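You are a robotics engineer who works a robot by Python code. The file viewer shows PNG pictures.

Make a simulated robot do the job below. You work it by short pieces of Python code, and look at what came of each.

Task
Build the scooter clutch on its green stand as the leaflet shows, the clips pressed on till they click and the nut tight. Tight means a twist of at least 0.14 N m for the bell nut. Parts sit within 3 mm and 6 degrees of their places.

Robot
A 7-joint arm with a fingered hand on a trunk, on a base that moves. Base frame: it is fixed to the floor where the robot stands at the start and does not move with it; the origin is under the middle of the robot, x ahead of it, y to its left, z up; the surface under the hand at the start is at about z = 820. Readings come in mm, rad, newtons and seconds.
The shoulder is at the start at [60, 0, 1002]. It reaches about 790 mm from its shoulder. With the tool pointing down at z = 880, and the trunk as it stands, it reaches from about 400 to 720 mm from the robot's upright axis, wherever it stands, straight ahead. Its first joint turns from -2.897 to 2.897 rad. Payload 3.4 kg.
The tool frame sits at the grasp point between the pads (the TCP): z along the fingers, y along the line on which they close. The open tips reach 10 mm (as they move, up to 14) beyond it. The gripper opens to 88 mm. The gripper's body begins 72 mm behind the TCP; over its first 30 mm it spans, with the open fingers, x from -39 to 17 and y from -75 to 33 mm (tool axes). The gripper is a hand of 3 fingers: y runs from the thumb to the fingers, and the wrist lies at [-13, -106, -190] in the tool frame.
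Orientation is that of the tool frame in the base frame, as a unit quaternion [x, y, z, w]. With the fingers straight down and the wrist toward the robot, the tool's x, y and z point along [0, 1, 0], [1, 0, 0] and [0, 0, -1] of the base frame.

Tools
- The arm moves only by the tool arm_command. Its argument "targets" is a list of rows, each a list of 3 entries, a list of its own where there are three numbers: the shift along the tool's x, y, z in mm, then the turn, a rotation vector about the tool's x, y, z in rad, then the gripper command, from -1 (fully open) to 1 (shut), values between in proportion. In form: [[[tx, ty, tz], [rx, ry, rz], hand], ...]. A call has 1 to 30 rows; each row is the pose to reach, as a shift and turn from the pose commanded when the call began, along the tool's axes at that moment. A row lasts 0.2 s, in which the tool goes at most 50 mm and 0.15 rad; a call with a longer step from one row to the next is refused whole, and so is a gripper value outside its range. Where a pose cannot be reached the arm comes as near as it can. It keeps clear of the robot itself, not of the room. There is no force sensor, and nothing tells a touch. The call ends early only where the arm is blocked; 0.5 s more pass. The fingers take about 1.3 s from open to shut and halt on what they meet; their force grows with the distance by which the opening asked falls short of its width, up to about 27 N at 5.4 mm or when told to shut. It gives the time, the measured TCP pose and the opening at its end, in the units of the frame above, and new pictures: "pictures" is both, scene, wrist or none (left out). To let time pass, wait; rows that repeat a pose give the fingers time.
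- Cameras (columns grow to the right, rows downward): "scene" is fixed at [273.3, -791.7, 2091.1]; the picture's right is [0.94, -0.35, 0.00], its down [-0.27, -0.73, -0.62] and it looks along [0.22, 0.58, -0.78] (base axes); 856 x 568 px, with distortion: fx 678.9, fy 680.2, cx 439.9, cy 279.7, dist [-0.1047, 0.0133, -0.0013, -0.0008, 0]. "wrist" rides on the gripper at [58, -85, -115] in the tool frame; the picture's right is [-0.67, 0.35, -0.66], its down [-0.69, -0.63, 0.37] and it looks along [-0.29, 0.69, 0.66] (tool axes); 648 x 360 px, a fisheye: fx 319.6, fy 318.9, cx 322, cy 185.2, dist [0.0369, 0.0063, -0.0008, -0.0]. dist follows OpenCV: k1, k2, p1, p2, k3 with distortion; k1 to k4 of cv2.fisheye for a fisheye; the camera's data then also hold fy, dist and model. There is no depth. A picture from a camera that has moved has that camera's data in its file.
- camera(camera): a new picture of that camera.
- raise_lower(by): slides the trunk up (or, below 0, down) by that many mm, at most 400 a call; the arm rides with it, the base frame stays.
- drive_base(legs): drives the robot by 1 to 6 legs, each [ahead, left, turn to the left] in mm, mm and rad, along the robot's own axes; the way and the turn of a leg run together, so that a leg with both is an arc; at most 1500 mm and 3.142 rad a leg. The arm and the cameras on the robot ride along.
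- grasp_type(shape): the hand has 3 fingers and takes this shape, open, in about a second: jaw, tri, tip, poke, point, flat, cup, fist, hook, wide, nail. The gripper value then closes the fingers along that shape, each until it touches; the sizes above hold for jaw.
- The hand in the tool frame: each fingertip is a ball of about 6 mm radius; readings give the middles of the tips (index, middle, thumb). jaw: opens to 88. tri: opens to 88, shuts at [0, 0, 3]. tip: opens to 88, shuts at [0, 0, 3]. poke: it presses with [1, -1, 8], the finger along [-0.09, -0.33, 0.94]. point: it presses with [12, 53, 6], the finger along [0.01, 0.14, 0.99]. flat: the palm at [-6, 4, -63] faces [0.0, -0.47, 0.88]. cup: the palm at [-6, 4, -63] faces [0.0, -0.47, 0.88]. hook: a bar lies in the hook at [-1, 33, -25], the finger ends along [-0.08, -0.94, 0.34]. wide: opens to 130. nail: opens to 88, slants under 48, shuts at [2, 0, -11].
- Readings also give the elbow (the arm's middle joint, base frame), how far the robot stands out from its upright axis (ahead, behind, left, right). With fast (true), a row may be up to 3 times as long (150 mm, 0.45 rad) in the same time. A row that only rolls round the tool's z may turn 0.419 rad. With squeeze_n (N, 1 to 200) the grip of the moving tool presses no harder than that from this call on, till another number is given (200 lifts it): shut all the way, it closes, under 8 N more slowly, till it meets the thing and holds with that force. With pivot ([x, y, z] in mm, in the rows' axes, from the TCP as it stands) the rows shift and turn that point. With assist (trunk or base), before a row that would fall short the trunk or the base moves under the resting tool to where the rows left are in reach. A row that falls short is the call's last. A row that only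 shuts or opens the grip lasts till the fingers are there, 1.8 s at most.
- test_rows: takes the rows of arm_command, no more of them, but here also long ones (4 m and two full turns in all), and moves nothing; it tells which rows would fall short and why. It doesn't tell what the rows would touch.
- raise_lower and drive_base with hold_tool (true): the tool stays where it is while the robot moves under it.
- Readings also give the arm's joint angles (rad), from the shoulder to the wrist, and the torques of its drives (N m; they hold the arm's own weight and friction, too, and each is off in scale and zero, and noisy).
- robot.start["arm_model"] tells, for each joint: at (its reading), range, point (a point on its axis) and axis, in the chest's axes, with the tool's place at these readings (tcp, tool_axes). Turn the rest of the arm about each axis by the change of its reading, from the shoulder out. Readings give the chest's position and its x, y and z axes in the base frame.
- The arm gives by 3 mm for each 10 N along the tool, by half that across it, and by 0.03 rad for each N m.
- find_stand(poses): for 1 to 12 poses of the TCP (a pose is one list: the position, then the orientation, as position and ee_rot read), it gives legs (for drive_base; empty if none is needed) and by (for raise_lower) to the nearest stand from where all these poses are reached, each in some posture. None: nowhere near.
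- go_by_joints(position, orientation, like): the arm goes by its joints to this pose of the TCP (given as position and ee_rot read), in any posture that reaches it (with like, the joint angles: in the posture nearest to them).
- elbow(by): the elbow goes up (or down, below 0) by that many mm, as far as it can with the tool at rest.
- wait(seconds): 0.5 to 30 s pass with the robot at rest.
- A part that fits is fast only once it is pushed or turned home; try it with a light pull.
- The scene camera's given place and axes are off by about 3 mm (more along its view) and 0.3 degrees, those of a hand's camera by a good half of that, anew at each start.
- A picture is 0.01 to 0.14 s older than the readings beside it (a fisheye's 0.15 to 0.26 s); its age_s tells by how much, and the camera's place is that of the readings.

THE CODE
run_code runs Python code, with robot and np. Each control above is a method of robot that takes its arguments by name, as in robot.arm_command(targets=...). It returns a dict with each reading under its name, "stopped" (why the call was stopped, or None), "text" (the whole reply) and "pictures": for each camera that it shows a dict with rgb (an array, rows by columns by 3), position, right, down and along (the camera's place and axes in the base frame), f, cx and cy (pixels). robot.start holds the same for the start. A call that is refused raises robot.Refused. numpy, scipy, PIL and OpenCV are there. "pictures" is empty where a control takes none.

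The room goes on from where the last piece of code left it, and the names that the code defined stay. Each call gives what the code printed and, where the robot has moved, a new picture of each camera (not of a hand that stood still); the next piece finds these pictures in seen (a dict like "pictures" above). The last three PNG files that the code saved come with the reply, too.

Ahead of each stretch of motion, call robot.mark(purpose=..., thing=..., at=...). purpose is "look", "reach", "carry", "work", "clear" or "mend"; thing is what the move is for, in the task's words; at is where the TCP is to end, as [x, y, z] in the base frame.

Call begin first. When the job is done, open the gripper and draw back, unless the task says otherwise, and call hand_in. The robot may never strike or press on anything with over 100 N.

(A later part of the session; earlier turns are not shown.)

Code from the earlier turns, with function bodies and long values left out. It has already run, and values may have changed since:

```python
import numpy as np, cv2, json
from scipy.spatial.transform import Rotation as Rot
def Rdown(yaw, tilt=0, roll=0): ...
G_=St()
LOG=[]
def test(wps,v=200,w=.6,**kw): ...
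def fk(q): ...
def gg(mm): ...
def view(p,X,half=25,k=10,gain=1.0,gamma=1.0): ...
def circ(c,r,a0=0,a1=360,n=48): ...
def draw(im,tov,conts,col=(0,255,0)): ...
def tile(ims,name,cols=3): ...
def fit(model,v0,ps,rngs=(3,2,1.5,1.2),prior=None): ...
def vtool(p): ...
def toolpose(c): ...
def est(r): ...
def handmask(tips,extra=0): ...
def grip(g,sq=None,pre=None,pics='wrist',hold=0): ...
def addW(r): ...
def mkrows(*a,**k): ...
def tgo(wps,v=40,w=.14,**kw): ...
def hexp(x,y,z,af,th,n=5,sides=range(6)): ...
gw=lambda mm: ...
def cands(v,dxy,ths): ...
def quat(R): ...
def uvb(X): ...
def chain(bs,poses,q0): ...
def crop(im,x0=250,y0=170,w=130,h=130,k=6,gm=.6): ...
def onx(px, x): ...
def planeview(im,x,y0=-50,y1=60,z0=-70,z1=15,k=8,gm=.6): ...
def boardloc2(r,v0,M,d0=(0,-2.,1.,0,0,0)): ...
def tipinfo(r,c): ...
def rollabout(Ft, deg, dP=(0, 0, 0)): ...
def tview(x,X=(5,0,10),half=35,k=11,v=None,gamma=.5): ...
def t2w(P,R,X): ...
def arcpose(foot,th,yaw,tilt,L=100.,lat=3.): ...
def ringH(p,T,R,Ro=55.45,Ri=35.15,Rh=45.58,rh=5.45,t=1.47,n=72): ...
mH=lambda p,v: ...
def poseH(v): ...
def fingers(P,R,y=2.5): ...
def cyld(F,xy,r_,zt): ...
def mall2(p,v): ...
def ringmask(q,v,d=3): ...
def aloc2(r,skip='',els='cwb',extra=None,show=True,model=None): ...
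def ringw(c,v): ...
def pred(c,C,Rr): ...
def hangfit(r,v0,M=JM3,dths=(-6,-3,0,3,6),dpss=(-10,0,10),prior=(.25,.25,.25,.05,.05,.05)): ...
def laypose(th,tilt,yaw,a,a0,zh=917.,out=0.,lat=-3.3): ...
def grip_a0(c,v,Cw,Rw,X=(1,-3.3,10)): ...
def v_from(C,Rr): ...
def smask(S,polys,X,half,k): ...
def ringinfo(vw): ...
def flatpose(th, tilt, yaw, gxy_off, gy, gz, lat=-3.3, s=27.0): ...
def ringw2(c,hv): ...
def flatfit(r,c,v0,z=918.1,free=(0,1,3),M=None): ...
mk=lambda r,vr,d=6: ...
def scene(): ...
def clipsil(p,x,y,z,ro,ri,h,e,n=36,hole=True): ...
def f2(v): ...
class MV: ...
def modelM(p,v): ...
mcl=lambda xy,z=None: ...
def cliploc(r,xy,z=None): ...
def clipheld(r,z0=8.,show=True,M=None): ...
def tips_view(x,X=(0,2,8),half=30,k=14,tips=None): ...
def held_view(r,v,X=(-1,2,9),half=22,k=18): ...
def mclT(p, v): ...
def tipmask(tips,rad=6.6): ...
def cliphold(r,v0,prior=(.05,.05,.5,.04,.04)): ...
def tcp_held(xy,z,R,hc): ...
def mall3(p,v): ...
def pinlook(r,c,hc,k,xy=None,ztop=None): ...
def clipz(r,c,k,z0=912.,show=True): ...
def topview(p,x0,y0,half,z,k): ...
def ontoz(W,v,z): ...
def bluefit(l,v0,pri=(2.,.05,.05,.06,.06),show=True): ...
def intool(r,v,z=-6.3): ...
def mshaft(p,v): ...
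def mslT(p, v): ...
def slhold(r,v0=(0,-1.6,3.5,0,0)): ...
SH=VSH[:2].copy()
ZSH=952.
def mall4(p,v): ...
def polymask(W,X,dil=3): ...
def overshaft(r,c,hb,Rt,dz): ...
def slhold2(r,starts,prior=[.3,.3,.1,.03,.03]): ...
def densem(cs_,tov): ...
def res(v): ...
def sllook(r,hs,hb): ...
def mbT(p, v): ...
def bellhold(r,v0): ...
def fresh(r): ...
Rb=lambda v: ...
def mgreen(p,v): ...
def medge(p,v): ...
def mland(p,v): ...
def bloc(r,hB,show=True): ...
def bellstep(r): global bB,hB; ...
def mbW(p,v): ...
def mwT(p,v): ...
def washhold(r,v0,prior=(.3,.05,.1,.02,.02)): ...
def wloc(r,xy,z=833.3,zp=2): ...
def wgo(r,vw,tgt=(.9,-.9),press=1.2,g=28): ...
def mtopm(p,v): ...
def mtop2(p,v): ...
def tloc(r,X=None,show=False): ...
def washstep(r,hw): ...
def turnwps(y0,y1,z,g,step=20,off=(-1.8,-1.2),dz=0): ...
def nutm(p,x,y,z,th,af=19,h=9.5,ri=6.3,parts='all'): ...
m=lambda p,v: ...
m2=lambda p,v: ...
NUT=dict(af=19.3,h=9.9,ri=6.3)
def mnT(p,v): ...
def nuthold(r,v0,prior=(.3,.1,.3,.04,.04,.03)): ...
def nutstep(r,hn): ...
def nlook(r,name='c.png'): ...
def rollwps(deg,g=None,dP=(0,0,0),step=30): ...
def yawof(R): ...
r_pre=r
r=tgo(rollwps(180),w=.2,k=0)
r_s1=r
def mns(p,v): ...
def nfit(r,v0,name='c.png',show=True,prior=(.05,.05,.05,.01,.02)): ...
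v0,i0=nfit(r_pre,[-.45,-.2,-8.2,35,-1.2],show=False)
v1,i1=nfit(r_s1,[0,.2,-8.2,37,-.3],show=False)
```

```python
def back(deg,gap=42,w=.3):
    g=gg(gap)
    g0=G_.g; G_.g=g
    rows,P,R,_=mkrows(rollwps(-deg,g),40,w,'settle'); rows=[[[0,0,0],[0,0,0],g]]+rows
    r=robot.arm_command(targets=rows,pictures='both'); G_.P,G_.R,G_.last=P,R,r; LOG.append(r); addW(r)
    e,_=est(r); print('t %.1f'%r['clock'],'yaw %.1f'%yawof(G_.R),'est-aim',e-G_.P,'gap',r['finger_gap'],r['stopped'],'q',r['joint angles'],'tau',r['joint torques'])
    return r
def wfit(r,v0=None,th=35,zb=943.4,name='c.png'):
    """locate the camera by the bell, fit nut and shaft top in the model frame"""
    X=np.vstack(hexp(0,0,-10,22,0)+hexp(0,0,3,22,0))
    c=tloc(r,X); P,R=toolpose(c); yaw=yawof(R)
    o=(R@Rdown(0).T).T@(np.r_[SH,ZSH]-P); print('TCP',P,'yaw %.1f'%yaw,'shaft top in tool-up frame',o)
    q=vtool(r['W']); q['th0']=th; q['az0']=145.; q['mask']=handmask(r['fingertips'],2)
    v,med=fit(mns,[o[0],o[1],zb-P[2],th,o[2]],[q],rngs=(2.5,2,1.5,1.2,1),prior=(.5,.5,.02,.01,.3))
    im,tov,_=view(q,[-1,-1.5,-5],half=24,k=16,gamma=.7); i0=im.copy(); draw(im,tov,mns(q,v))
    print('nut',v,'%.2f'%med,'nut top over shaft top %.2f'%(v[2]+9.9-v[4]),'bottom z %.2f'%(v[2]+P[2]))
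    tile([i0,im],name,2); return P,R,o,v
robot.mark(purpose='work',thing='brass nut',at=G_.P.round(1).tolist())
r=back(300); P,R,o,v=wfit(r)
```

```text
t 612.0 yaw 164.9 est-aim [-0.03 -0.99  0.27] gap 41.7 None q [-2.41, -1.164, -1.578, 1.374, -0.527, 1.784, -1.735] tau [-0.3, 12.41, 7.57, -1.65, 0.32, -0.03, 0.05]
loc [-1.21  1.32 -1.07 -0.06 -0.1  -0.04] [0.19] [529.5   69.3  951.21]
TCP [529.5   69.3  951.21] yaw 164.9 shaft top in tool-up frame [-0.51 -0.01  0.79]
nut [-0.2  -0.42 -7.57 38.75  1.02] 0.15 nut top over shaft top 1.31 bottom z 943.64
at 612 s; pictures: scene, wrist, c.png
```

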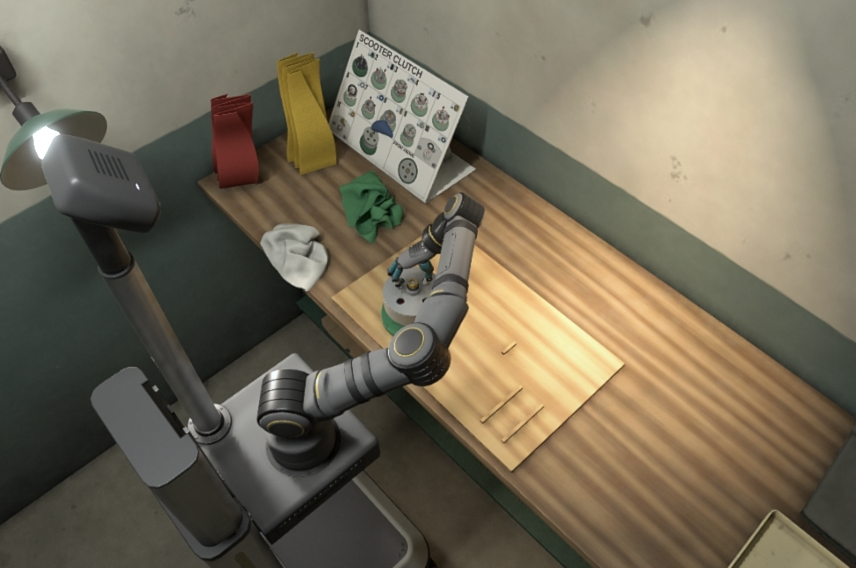

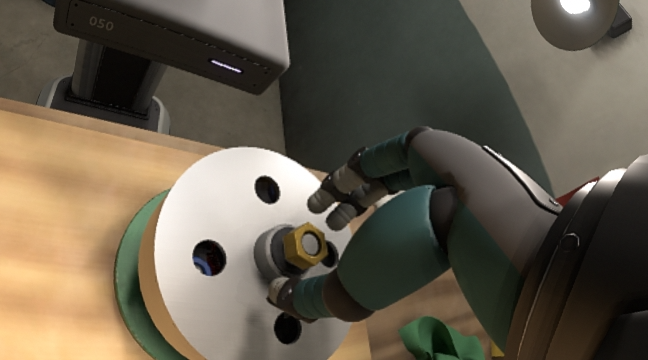

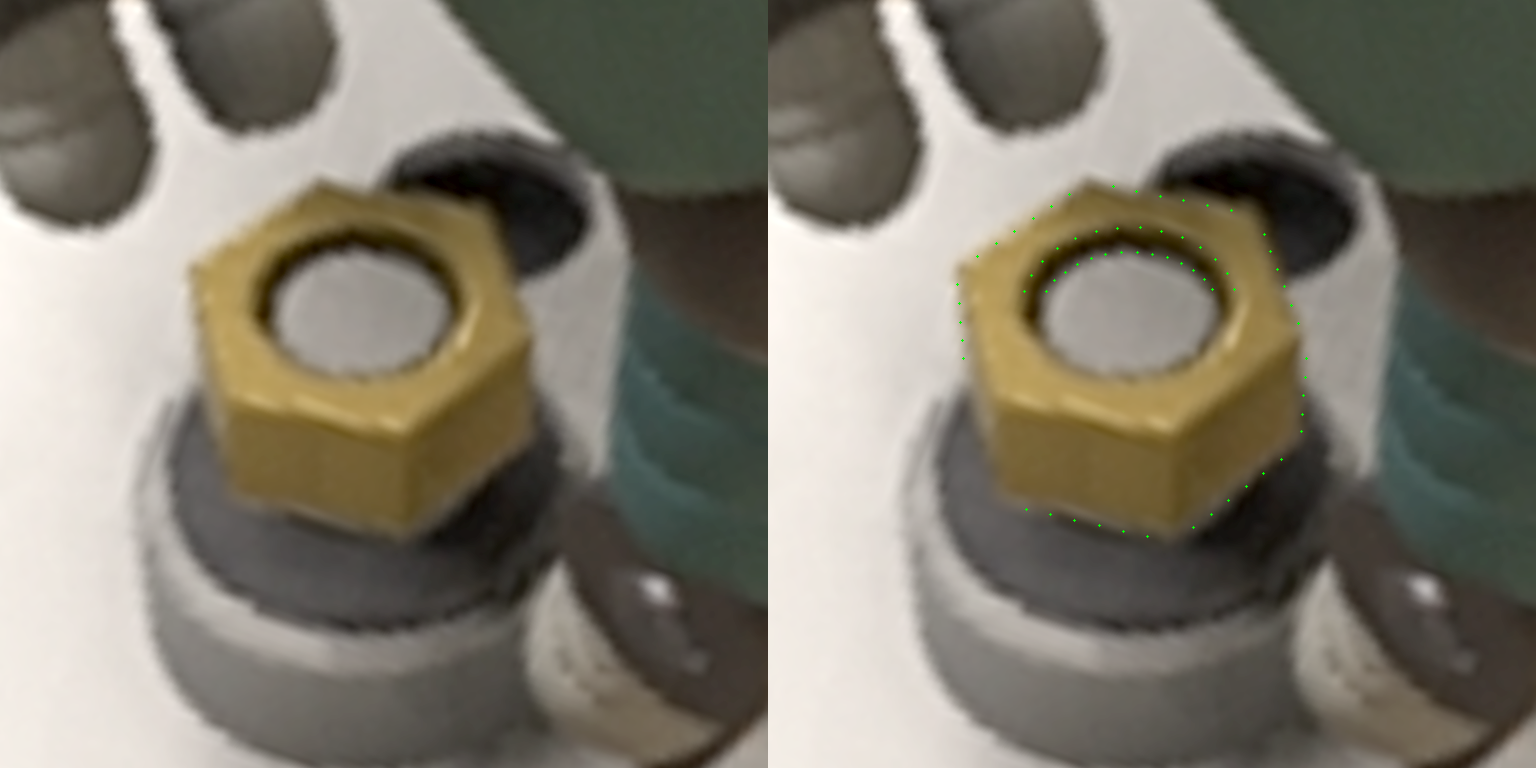

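```python
def stroke(deg,sq=9,w=.22,pre=(0,0,0)):
    t=(G_.R.T@np.array(pre,float)).round(3).tolist()
    rows,P,R,_=mkrows(rollwps(deg,1),40,w,'settle',g=1)
    rows=[[t,[0,0,0],1]]+[[t,rw[1],1] for rw in rows]
    if np.any(pre): rows=[[t,[0,0,0],G_.g]]+rows
    assert len(rows)<=30,len(rows)
    r=robot.arm_command(targets=rows,pictures='both',squeeze_n=sq); G_.P,G_.R,G_.g,G_.last=G_.P+np.array(pre),R,1,r; LOG.append(r); addW(r)
    e,_=est(r); print('t %.1f'%r['clock'],'yaw %.1f'%yawof(G_.R),'est-aim',e-G_.P,'gap',r['finger_gap'],r['fingertips'],r['stopped'],'q',r['joint angles'],'tau',r['joint torques'])
    return r
r_b1=r
robot.mark(purpose='work',thing='brass nut',at=G_.P.round(1).tolist())
r=stroke(300); P,R,o,v=wfit(r,zb=942.5); r_s2=r
```

```text
t 619.0 yaw -135.1 est-aim [ 0.06  0.91 -0.65] gap 11.8 [[4.5, 12.0, 3.0], [-9.1, 8.9, 4.3], [0.2, -14.5, 3.1]] None q [-0.604, 0.665, -0.501, 1.241, 0.138, 1.939, 2.857] tau [0.73, -12.03, -3.61, -4.03, -0.56, 0.25, 0.1]
loc [-1.7   0.56 -1.43 -0.15 -0.19  0.01] [0.22] [529.24  70.18 949.82]
TCP [529.24  70.18 949.82] yaw -135.1 shaft top in tool-up frame [0.19 1.25 2.17]
nut [ 0.19  1.25 -7.1  43.41  2.17] 0.00 nut top over shaft top 0.63 bottom z 942.72
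at 619 s; pictures: scene, wrist, c.png
```

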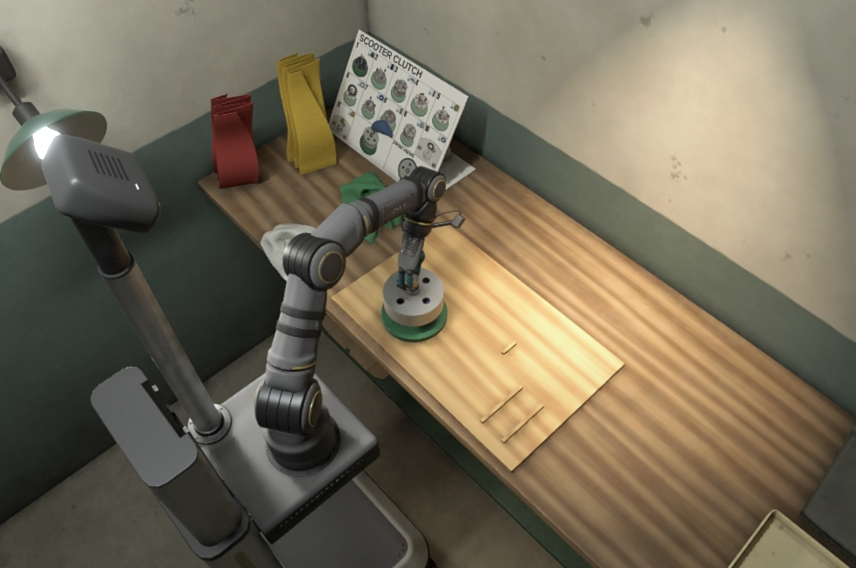

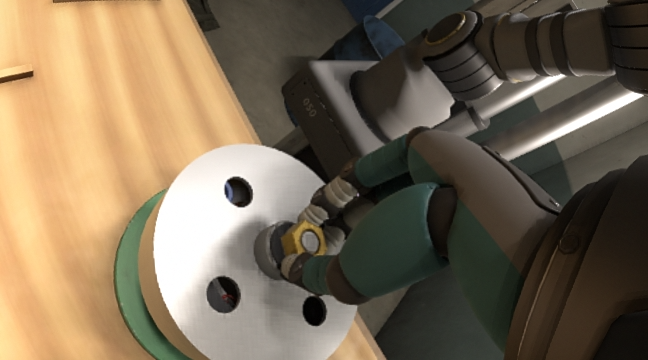

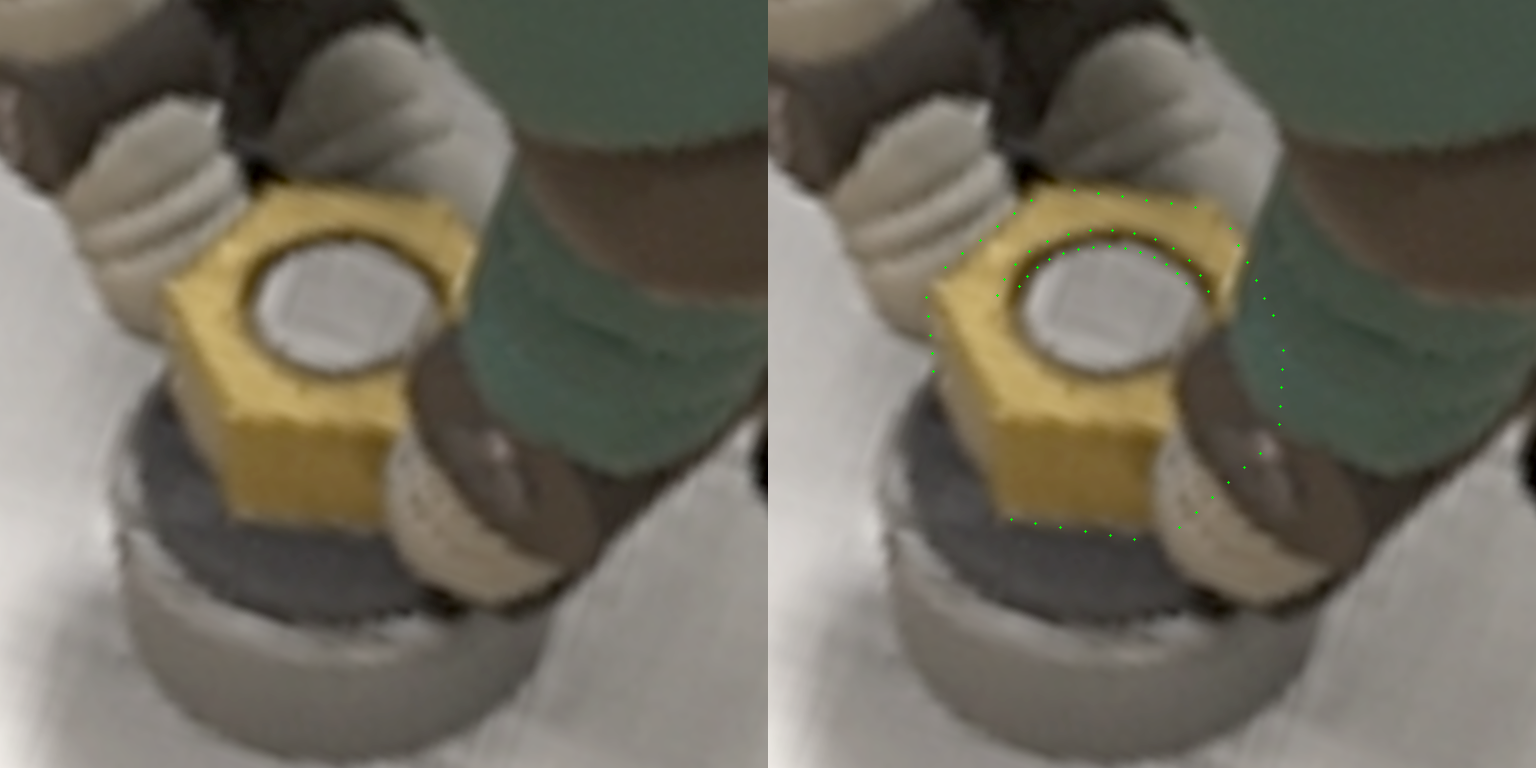

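```python
robot.mark(purpose='work',thing='brass nut',at=G_.P.round(1).tolist())
r=back(310); P,R,o,v=wfit(r,zb=942.4,th=37); r_b2=r
```

```text
t 625.5 yaw 174.9 est-aim [-0.47 -0.99 -0.08] gap 41.4 None q [-2.482, -1.119, -1.649, 1.318, -0.503, 1.862, -1.901] tau [-0.07, 12.91, 7.48, -1.82, 0.39, 0.02, 0.03]
loc [-0.94  1.27 -0.57 -0.08 -0.09 -0.01] [0.22] [529.27  69.18 951.34]
TCP [529.27  69.18 951.34] yaw 174.7 shaft top in tool-up frame [-0.72 -0.06  0.67]
nut [-0.21 -0.61 -8.94 37.21  0.37] 0.09 nut top over shaft top 0.58 bottom z 942.39
at 626 s; pictures: scene, wrist, c.png
```

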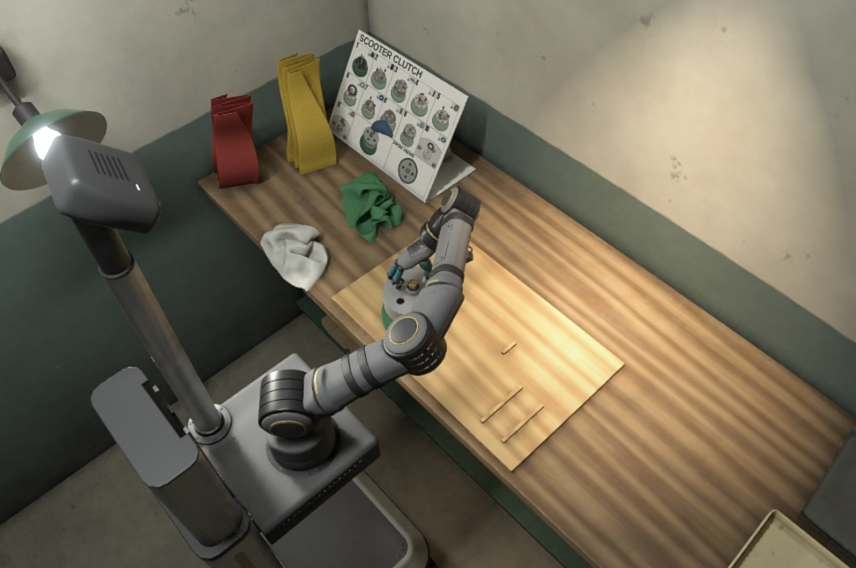

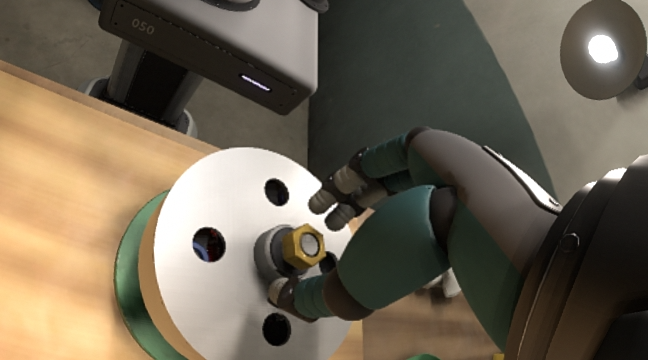

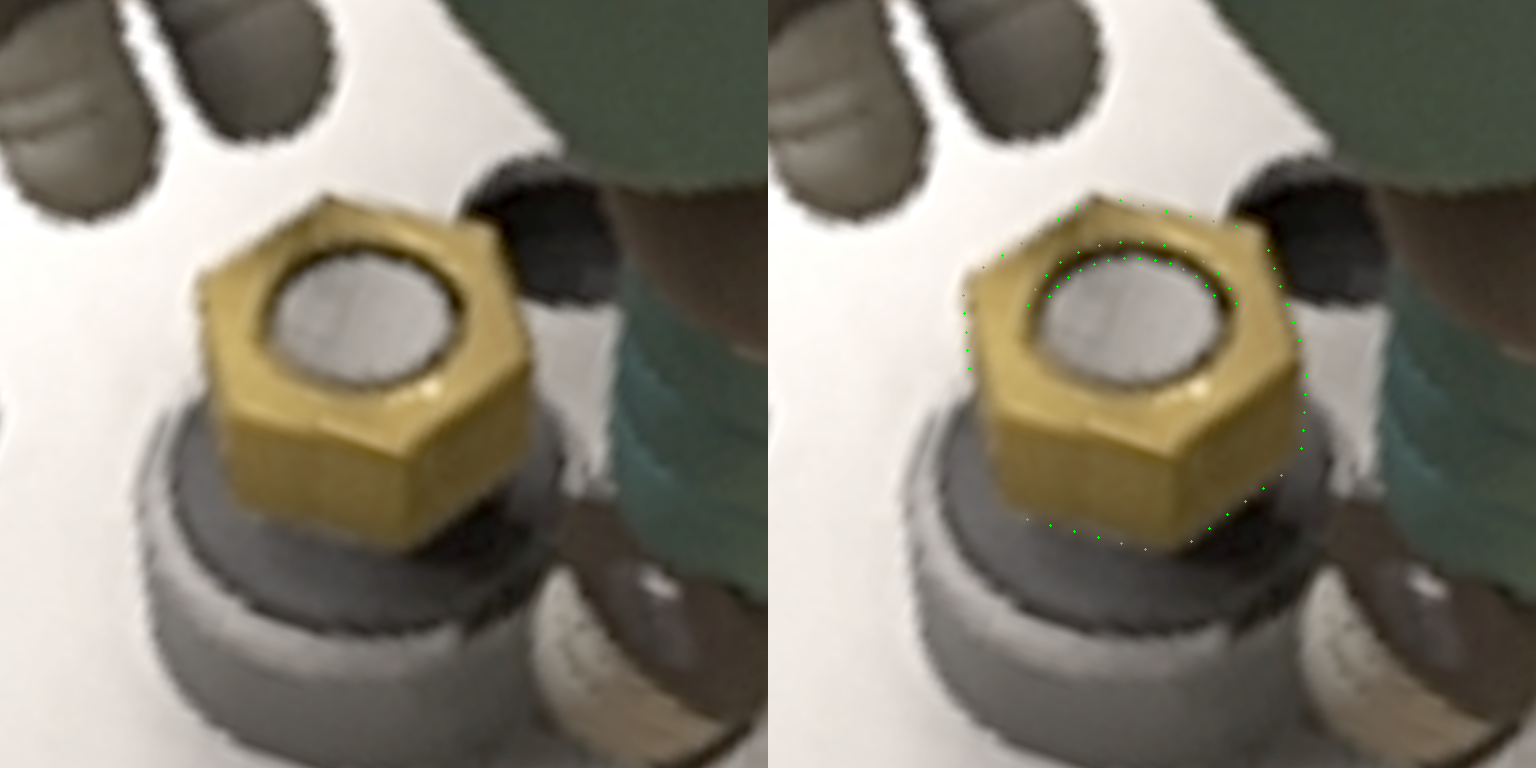

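```python
robot.mark(purpose='work',thing='brass nut',at=(G_.P+[0,0,-.8]).round(1).tolist())
r=stroke(306,w=.23,pre=(0,0,-.8)); r_s3=r
if r['stopped'] is None:
    r=back(306); P,R,o,v=wfit(r,zb=941.5,th=42); r_b3=r
```

```text
t 633.1 yaw -131.1 est-aim [-0.77 -0.39 -0.38] gap 12.8 [[3.6, 12.6, 2.8], [-10.0, 10.4, 2.7], [-0.2, -14.2, 2.4]] None q [-0.567, 0.634, -0.412, 1.26, 0.059, 1.916, 2.833] tau [-0.02, -13.52, -3.03, -4.04, -0.45, 0.36, 0.03]
t 639.7 yaw 174.9 est-aim [-0.16 -2.93 -0.19] gap 39.1 None q [-2.485, -1.07, -1.709, 1.319, -0.452, 1.847, -1.944] tau [-0.68, 12.11, 6.69, -2.02, 0.3, 0.02, 0.06]
loc [-1.61  1.23 -0.38 -0.06 -0.02 -0.  ] [0.17] [528.77  67.22 950.72]
TCP [528.77  67.22 950.72] yaw 175.0 shaft top in tool-up frame [-1.04 -2.05  1.29]
nut [-0.64 -2.62 -9.29 38.42  0.61] 0.18 nut top over shaft top 0.01 bottom z 941.44
at 640 s; pictures: scene, wrist, c.png
```

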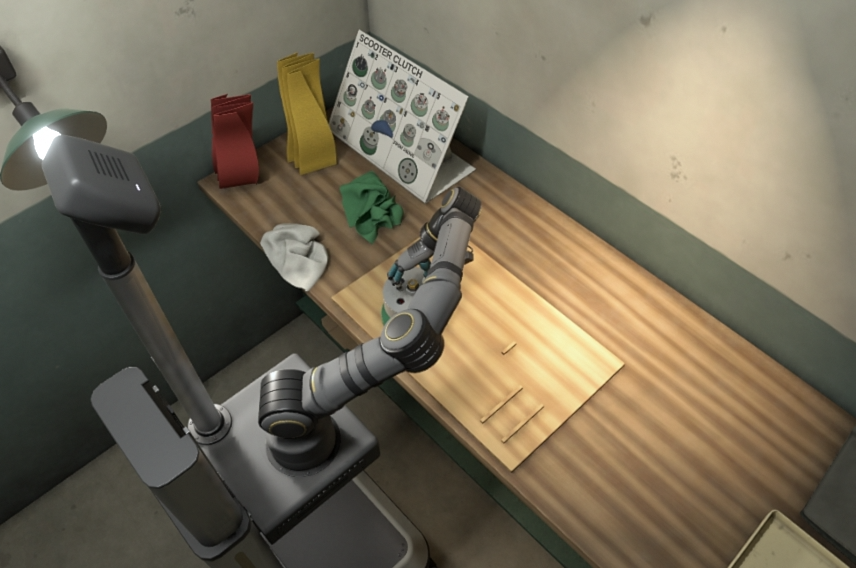

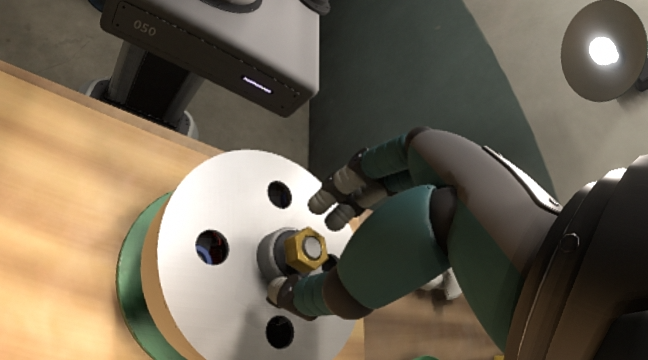

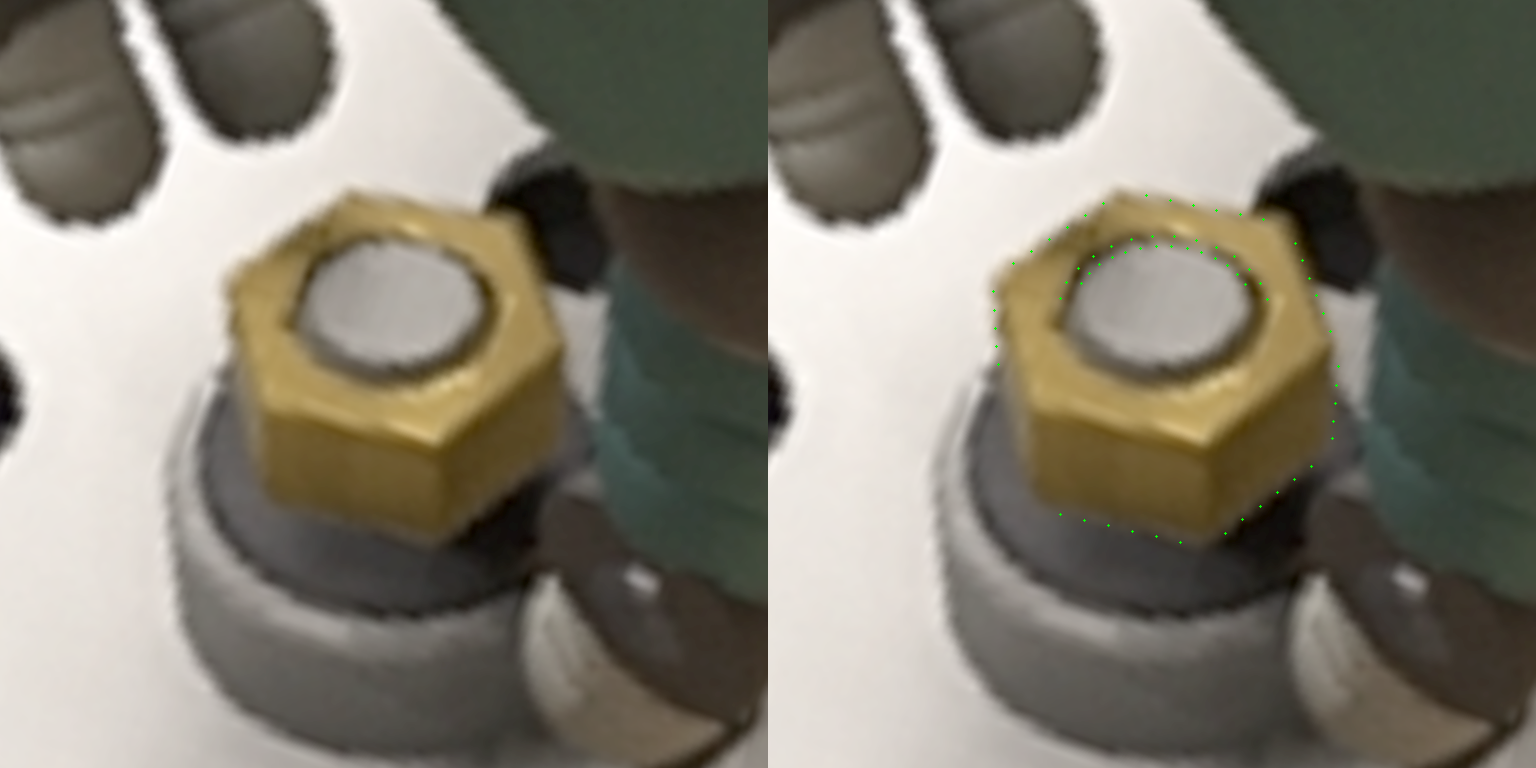

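```python
pre=np.array([.8,1.6,-.9])
robot.mark(purpose='work',thing='brass nut',at=(G_.P+pre).round(1).tolist())
r=stroke(306,w=.23,pre=pre); r_s4=r
if r['stopped'] is None:
    r=back(306); P,R,o,v=wfit(r,zb=940.5,th=39); r_b4=r
    print(r['text'][-420:])
```

```text
t 646.5 yaw -131.1 est-aim [-0.92 -0.68 -1.5 ] gap 11.7 [[5.9, 11.7, 3.5], [-8.7, 7.7, 2.4], [1.5, -11.4, 2.7]] None q [-0.536, 0.641, -0.36, 1.248, 0.042, 1.92, 2.857] tau [0.24, -11.75, -3.17, -4.19, -0.4, -0.19, 0.14]
t 652.2 yaw 174.9 est-aim [-0.69 -1.51  0.58] gap 41.5 None q [-2.513, -1.002, -1.806, 1.309, -0.382, 1.819, -2.002] tau [-0.64, 12.79, 6.61, -2.73, 0.27, 0.14, -0.04]
loc [-0.45  0.08 -1.62 -0.08  0.04 -0.14] [0.2] [530.24  69.23 949.41]
TCP [530.24  69.23 949.41] yaw 174.8 shaft top in tool-up frame [0.25 0.1  2.59]
nut [ 0.52 -0.71 -8.66 39.    2.69] 0.23 nut top over shaft top -1.45 bottom z 940.75
, -2.002]
joint torques: [-0.64, 12.79, 6.61, -2.73, 0.27, 0.14, -0.04]
elbow: [445.0, -172.4, 1137.3]
joints allow a turn about the tool's z of: [2.269, -0.698]
trunk travel left (down, up): [-476.0, 114.0]
robot x, y, heading: [167.4, -176.9, 0.393]
stands out: [594.0, 260.0, 281.0, 270.0]
chest position: [164.7, -175.0, 1002.7]
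chest axes: [[0.9229, 0.3849, 0.0], [-0.3849, 0.9229, -0.0005], [-0.0002, 0.0005, 1.0]]
at 652 s; pictures: scene, wrist, c.png
```

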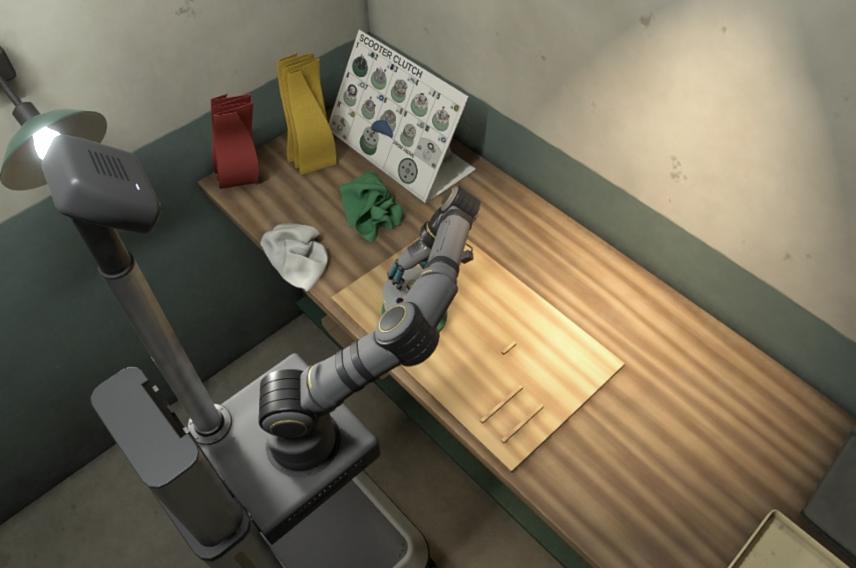

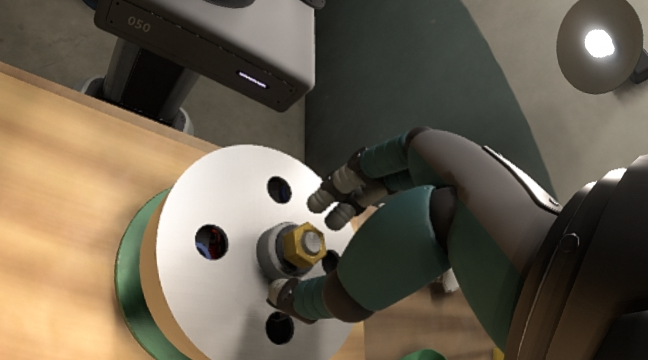

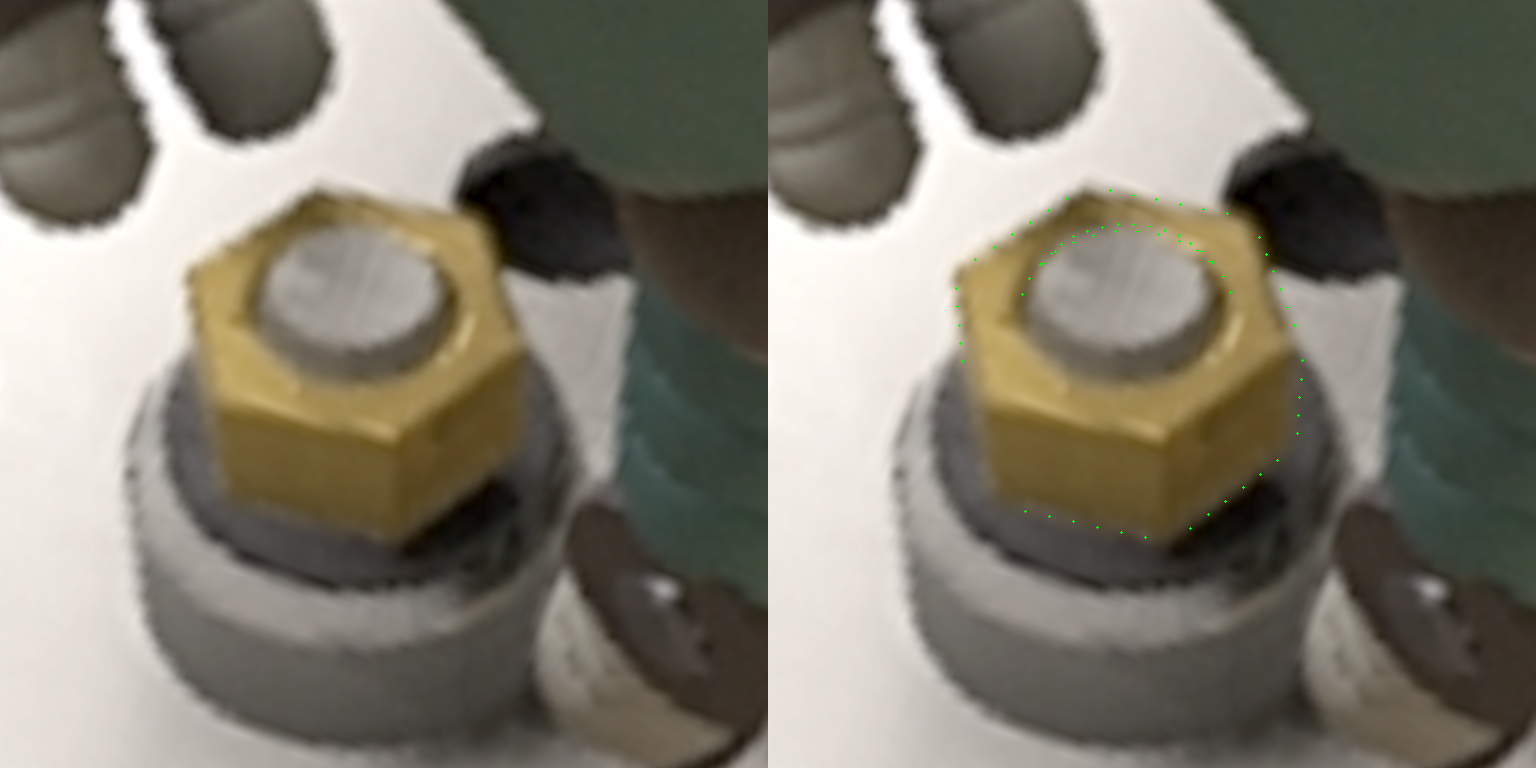

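```python
t=test(rollwps(306),w=.25); print(t)
print([rr['joints allow a turn about the tool\'s z of'] if 'joints allow a turn about the tool\'s z of' in rr else None for rr in (r_b1,r_b2,r_b3,r_b4)],[rr['elbow'] for rr in (r_b1,r_b2,r_b3,r_b4)])
if t.startswith('every row'):
    robot.mark(purpose='work',thing='brass nut',at=G_.P.round(1).tolist())
    r=stroke(306,w=.23); r_s5=r
    if r['stopped'] is None:
        r=back(306); P,R,o,v=wfit(r,zb=939.6,th=39); r_b5=r
        print(r['elbow'])
```

```text
every row is in reach
fingertips at the last pose, as now bent (base frame): [[517.0, 46.0, 947.0], [507.0, 55.0, 948.0], [550.0, 91.0, 948.0]]
[[5.585, -0.873], [5.76, -0.698], [5.76, -0.873], [2.269, -0.698]] [[455.6, -197.6, 1105.3], [455.8, -181.9, 1114.6], [448.5, -176.5, 1124.5], [445.0, -172.4, 1137.3]]
t 659.1 yaw -131.1 est-aim [-1.   -0.22 -1.89] gap 14.3 [[4.5, 13.1, 3.3], [-8.6, 9.8, 3.2], [0.0, -12.8, 1.8]] None q [-0.492, 0.63, -0.291, 1.248, 0.014, 1.92, 2.882] tau [-0.16, -13.87, -3.05, -4.34, -0.44, 0.39, 0.07]
t 664.8 yaw 174.9 est-aim [ 0.87 -1.72  0.04] gap 40.3 None q [-2.546, -0.927, -1.922, 1.3, -0.291, 1.803, -2.07] tau [-0.59, 11.85, 5.72, -3.26, 0.26, 0.17, -0.06]
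loc [-1.93 -0.01 -1.03 -0.05 -0.14  0.02] [0.2] [530.49  68.77 949.24]
TCP [530.49  68.77 949.24] yaw 174.9 shaft top in tool-up frame [ 0.54 -0.34  2.75]
nut [ 0.75 -0.97 -9.6  40.62  4.73] 0.30 nut top over shaft top -4.43 bottom z 939.64
[436.2, -165.9, 1150.5]
at 665 s; pictures: scene, wrist, c.png
```

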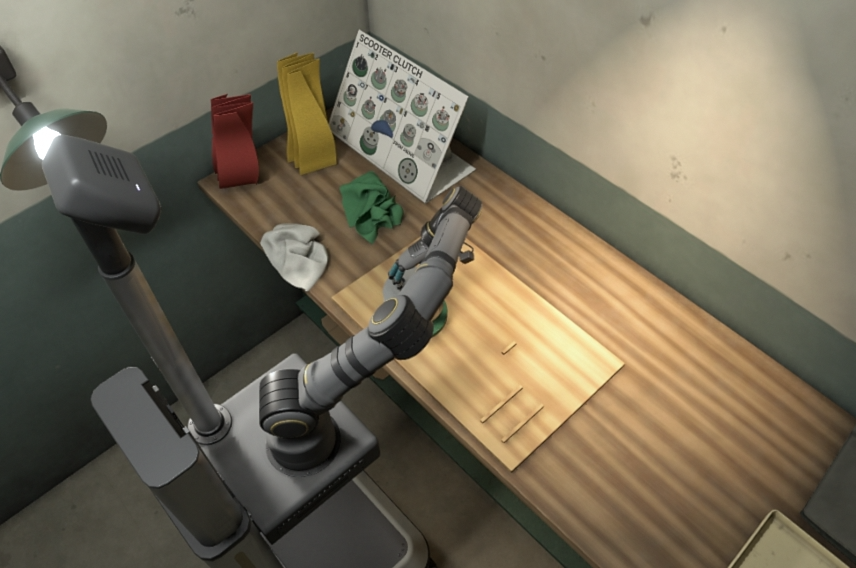

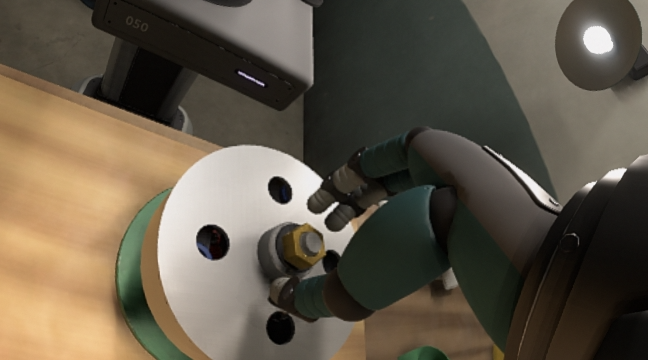

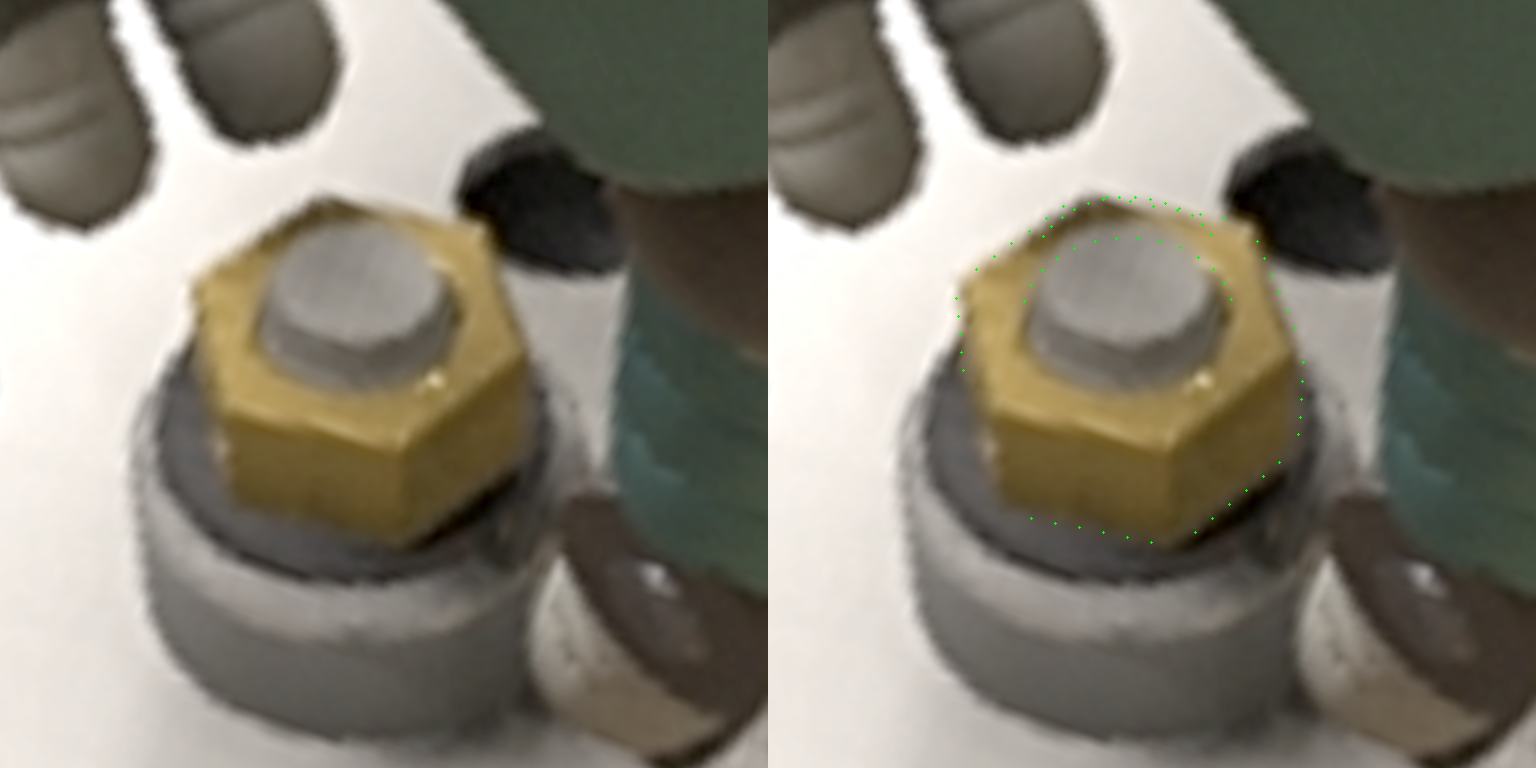

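```python
def gfit(r,th=40,zb=939,name='c.png'):
    X=np.vstack(hexp(0,0,-10,22,0)+hexp(0,0,3,22,0))
    c=tloc(r,X); P,R=toolpose(c); yaw=yawof(R)
    o=(R@Rdown(0).T).T@(np.r_[SH,ZSH]-P); print('TCP',P,'yaw %.1f'%yaw,'shaft top in tool-up frame',o)
    q=vtool(r['W']); q['th0']=40; q['az0']=145.
    def m(p,v):
        x,y,z,t=v
        return hexp(x,y,z+.15,19,t,6,[1])+hexp(x,y,z+9.75,19,t,6,[0,5])+hexp(x,y,z+9.6,19.1,t,6,[1])
    v,med=fit(m,[o[0]+.3,o[1]-.6,zb-P[2],th],[q],rngs=(2,1.5,1.2,1),prior=(.3,.3,.1,.01))
    im,tov,_=view(q,[-1,-1.5,-5],half=24,k=16,gamma=.7); i0=im.copy(); draw(im,tov,m(q,v))
    print('nut',v,'%.2f'%med,'bottom z %.2f'%(v[2]+P[2]),'world angle %.1f'%((v[3]+yaw)%60))
    tile([i0,im],name,2); return P,R,o,v
pre=np.array([-.3,.3,-.4])
robot.mark(purpose='work',thing='brass nut',at=(G_.P+pre).round(1).tolist())
r=stroke(170,sq=12,w=.2,pre=pre); r_s6=r; P,R,o,v=gfit(r,th=44)
```

```text
t 670.2 yaw 4.9 est-aim [ 1.1  -1.2  -0.07] gap 12.0 [[5.0, 11.1, 3.0], [-9.9, 10.3, 3.0], [-4.1, -13.8, 1.5]] None q [-0.471, -0.122, -0.096, 2.217, -0.707, 0.641, 1.171] tau [-1.72, -4.46, 2.33, -3.89, 0.49, -0.26, 0.35]
loc [-2.28  0.13 -0.16  0.08  0.01  0.08] [0.3] [529.87  70.16 949.78]
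TCP [529.87  70.16 949.78] yaw 5.1 shaft top in tool-up frame [ 0.03 -0.99  2.23]
nut [  1.57  -3.15 -13.62  62.14] 0.33 bottom z 936.15 world angle 7.3
at 670 s; pictures: scene, wrist, c.png
```

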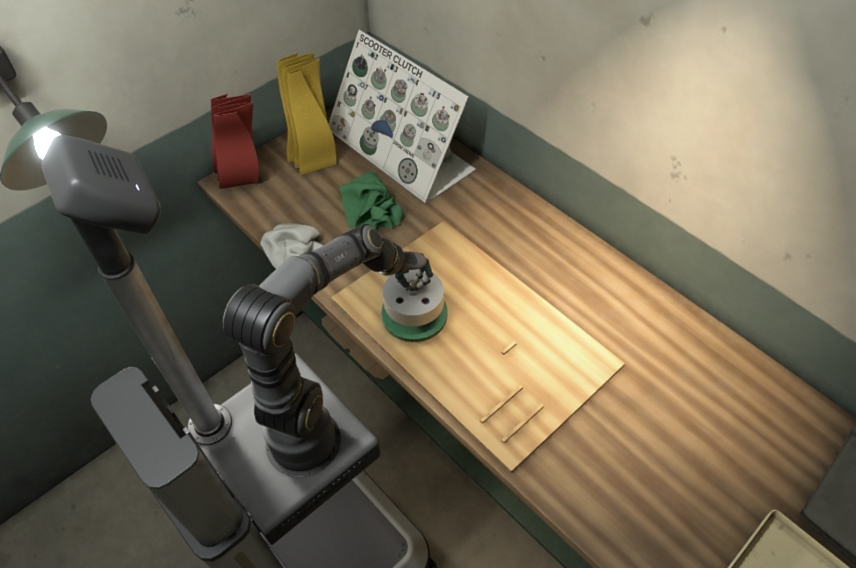

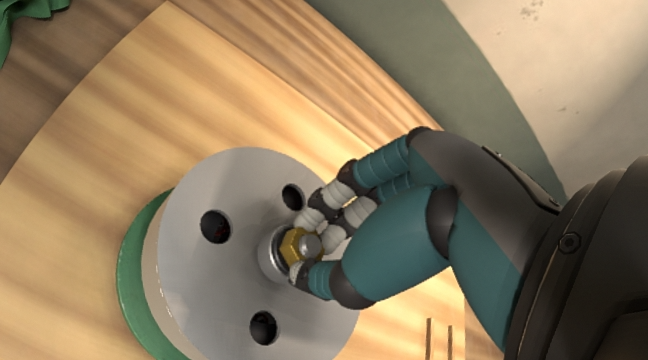

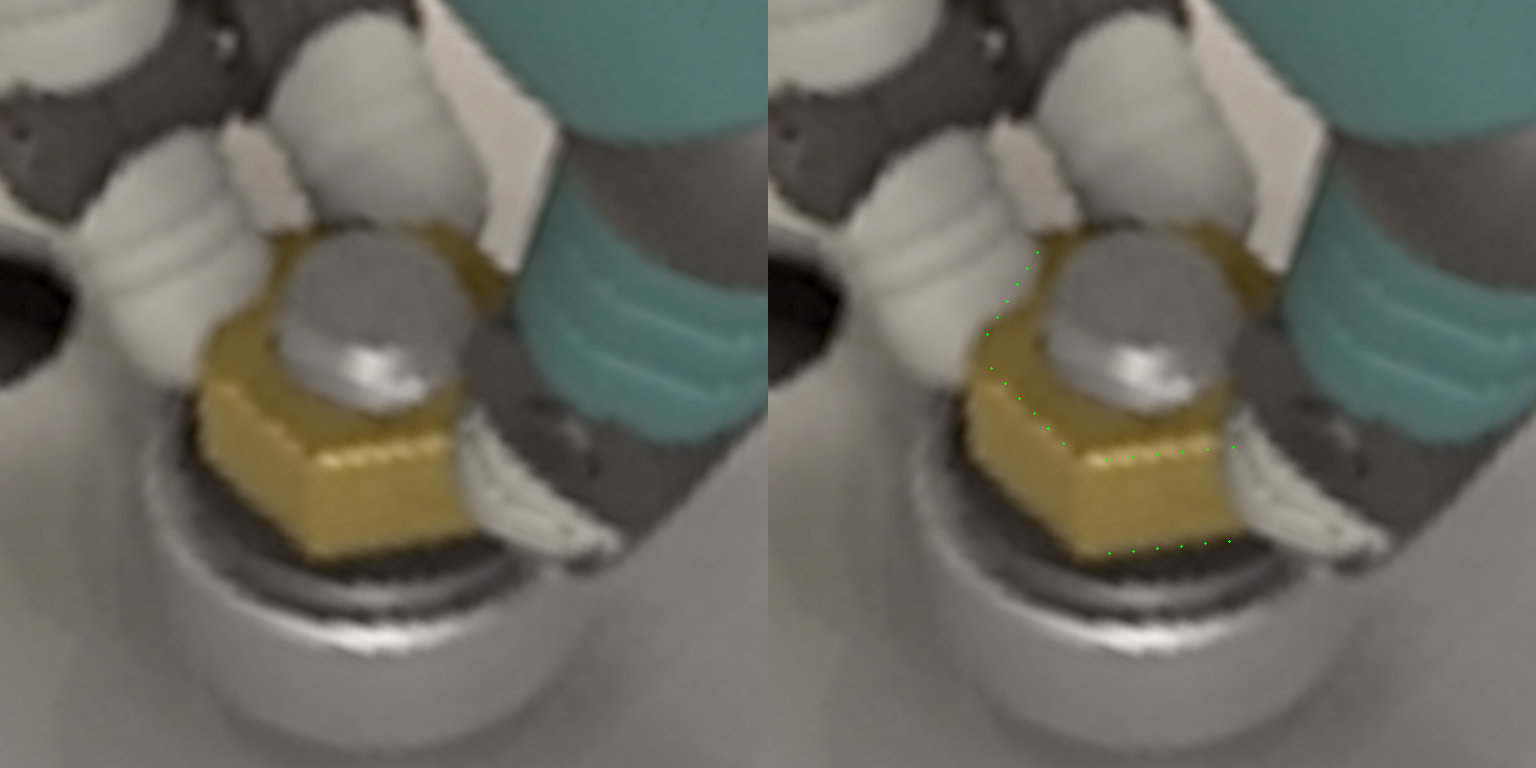

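```python
def wrench(rr,ref):
    q=np.array(rr['joint angles']);x,Rx,ps,ax=fk(q);J=np.c_[np.cross(ax,(x-ps)/1000),ax]
    dt=np.array(rr['joint torques'])-np.array(ref['joint torques']); wt=1/np.array([.3,.5,.3,.3,.08,.08,.04])
    A=np.vstack([J*wt[:,None],np.diag([1/15,1/15,1/15,1/.08,1/.08,1/1.])]); b=np.r_[-dt*wt,np.zeros(6)]
    f=np.linalg.lstsq(A,b,rcond=None)[0]; C=np.linalg.inv(A.T@A); Rc=np.array(rr['chest axes']).T
    return Rc@f[:3],Rc@f[3:],np.sqrt(C[5,5])
robot.mark(purpose='work',thing='brass nut',at=G_.P.round(1).tolist())
r=grip(gg(34)); r_o6=r; print(r['joint torques'],wrench(r_s6,r))
def ofit(r,th,zb=938.5,name='c.png'):
    X=np.vstack(hexp(0,0,-10,22,0)+hexp(0,0,3,22,0))
    c=tloc(r,X); P,R=toolpose(c); yaw=yawof(R)
    o=(R@Rdown(0).T).T@(np.r_[SH,ZSH]-P); print('TCP',P,'yaw %.1f'%yaw,'shaft top in tool-up frame',o)
    q=vtool(r['W']); q['th0']=th; q['az0']=145.; q['mask']=handmask(r['fingertips'],1)
    def m(p,v):
        o_=nutm(p,*v,**NUT); return o_[:-3]+o_[-2:]
    v,med=fit(m,[o[0]+.3,o[1]-.6,zb-P[2],th],[q],rngs=(2.5,2,1.5,1.2,1),prior=(.5,.5,.02,.01))
    im,tov,_=view(q,[-1,-1.5,-5],half=24,k=16,gamma=.7); i0=im.copy(); draw(im,tov,m(q,v))
    print('nut',v,'%.2f'%med,'bottom z %.2f'%(v[2]+P[2]),'world angle %.1f'%((v[3]+yaw)%60))
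    tile([i0,im],name,2); return P,R,o,v
P,R,o,v=ofit(r,62)
```

```text
t 671.6 gap 33.6 tips [[5.4, 23.5, 2.2], [-8.9, 22.4, 3.1], [-0.6, -23.1, 1.6]] None
[-0.37, -5.85, -0.24, -4.93, -0.2, -0.2, -0.02] (array([ 3.99, -3.38,  2.11]), array([0.08, 0.07, 0.41]), np.float64(0.06441208404453926))
loc [-2.24  0.44  0.11 -0.    0.06  0.3 ] [0.46] [528.93  70.8  950.58]
TCP [528.93  70.8  950.58] yaw 5.2 shaft top in tool-up frame [ 0.91 -1.72  1.42]
nut [  0.94  -2.18 -10.78  69.08] 0.06 bottom z 939.80 world angle 14.3
at 672 s; pictures: scene, wrist, c.png
```

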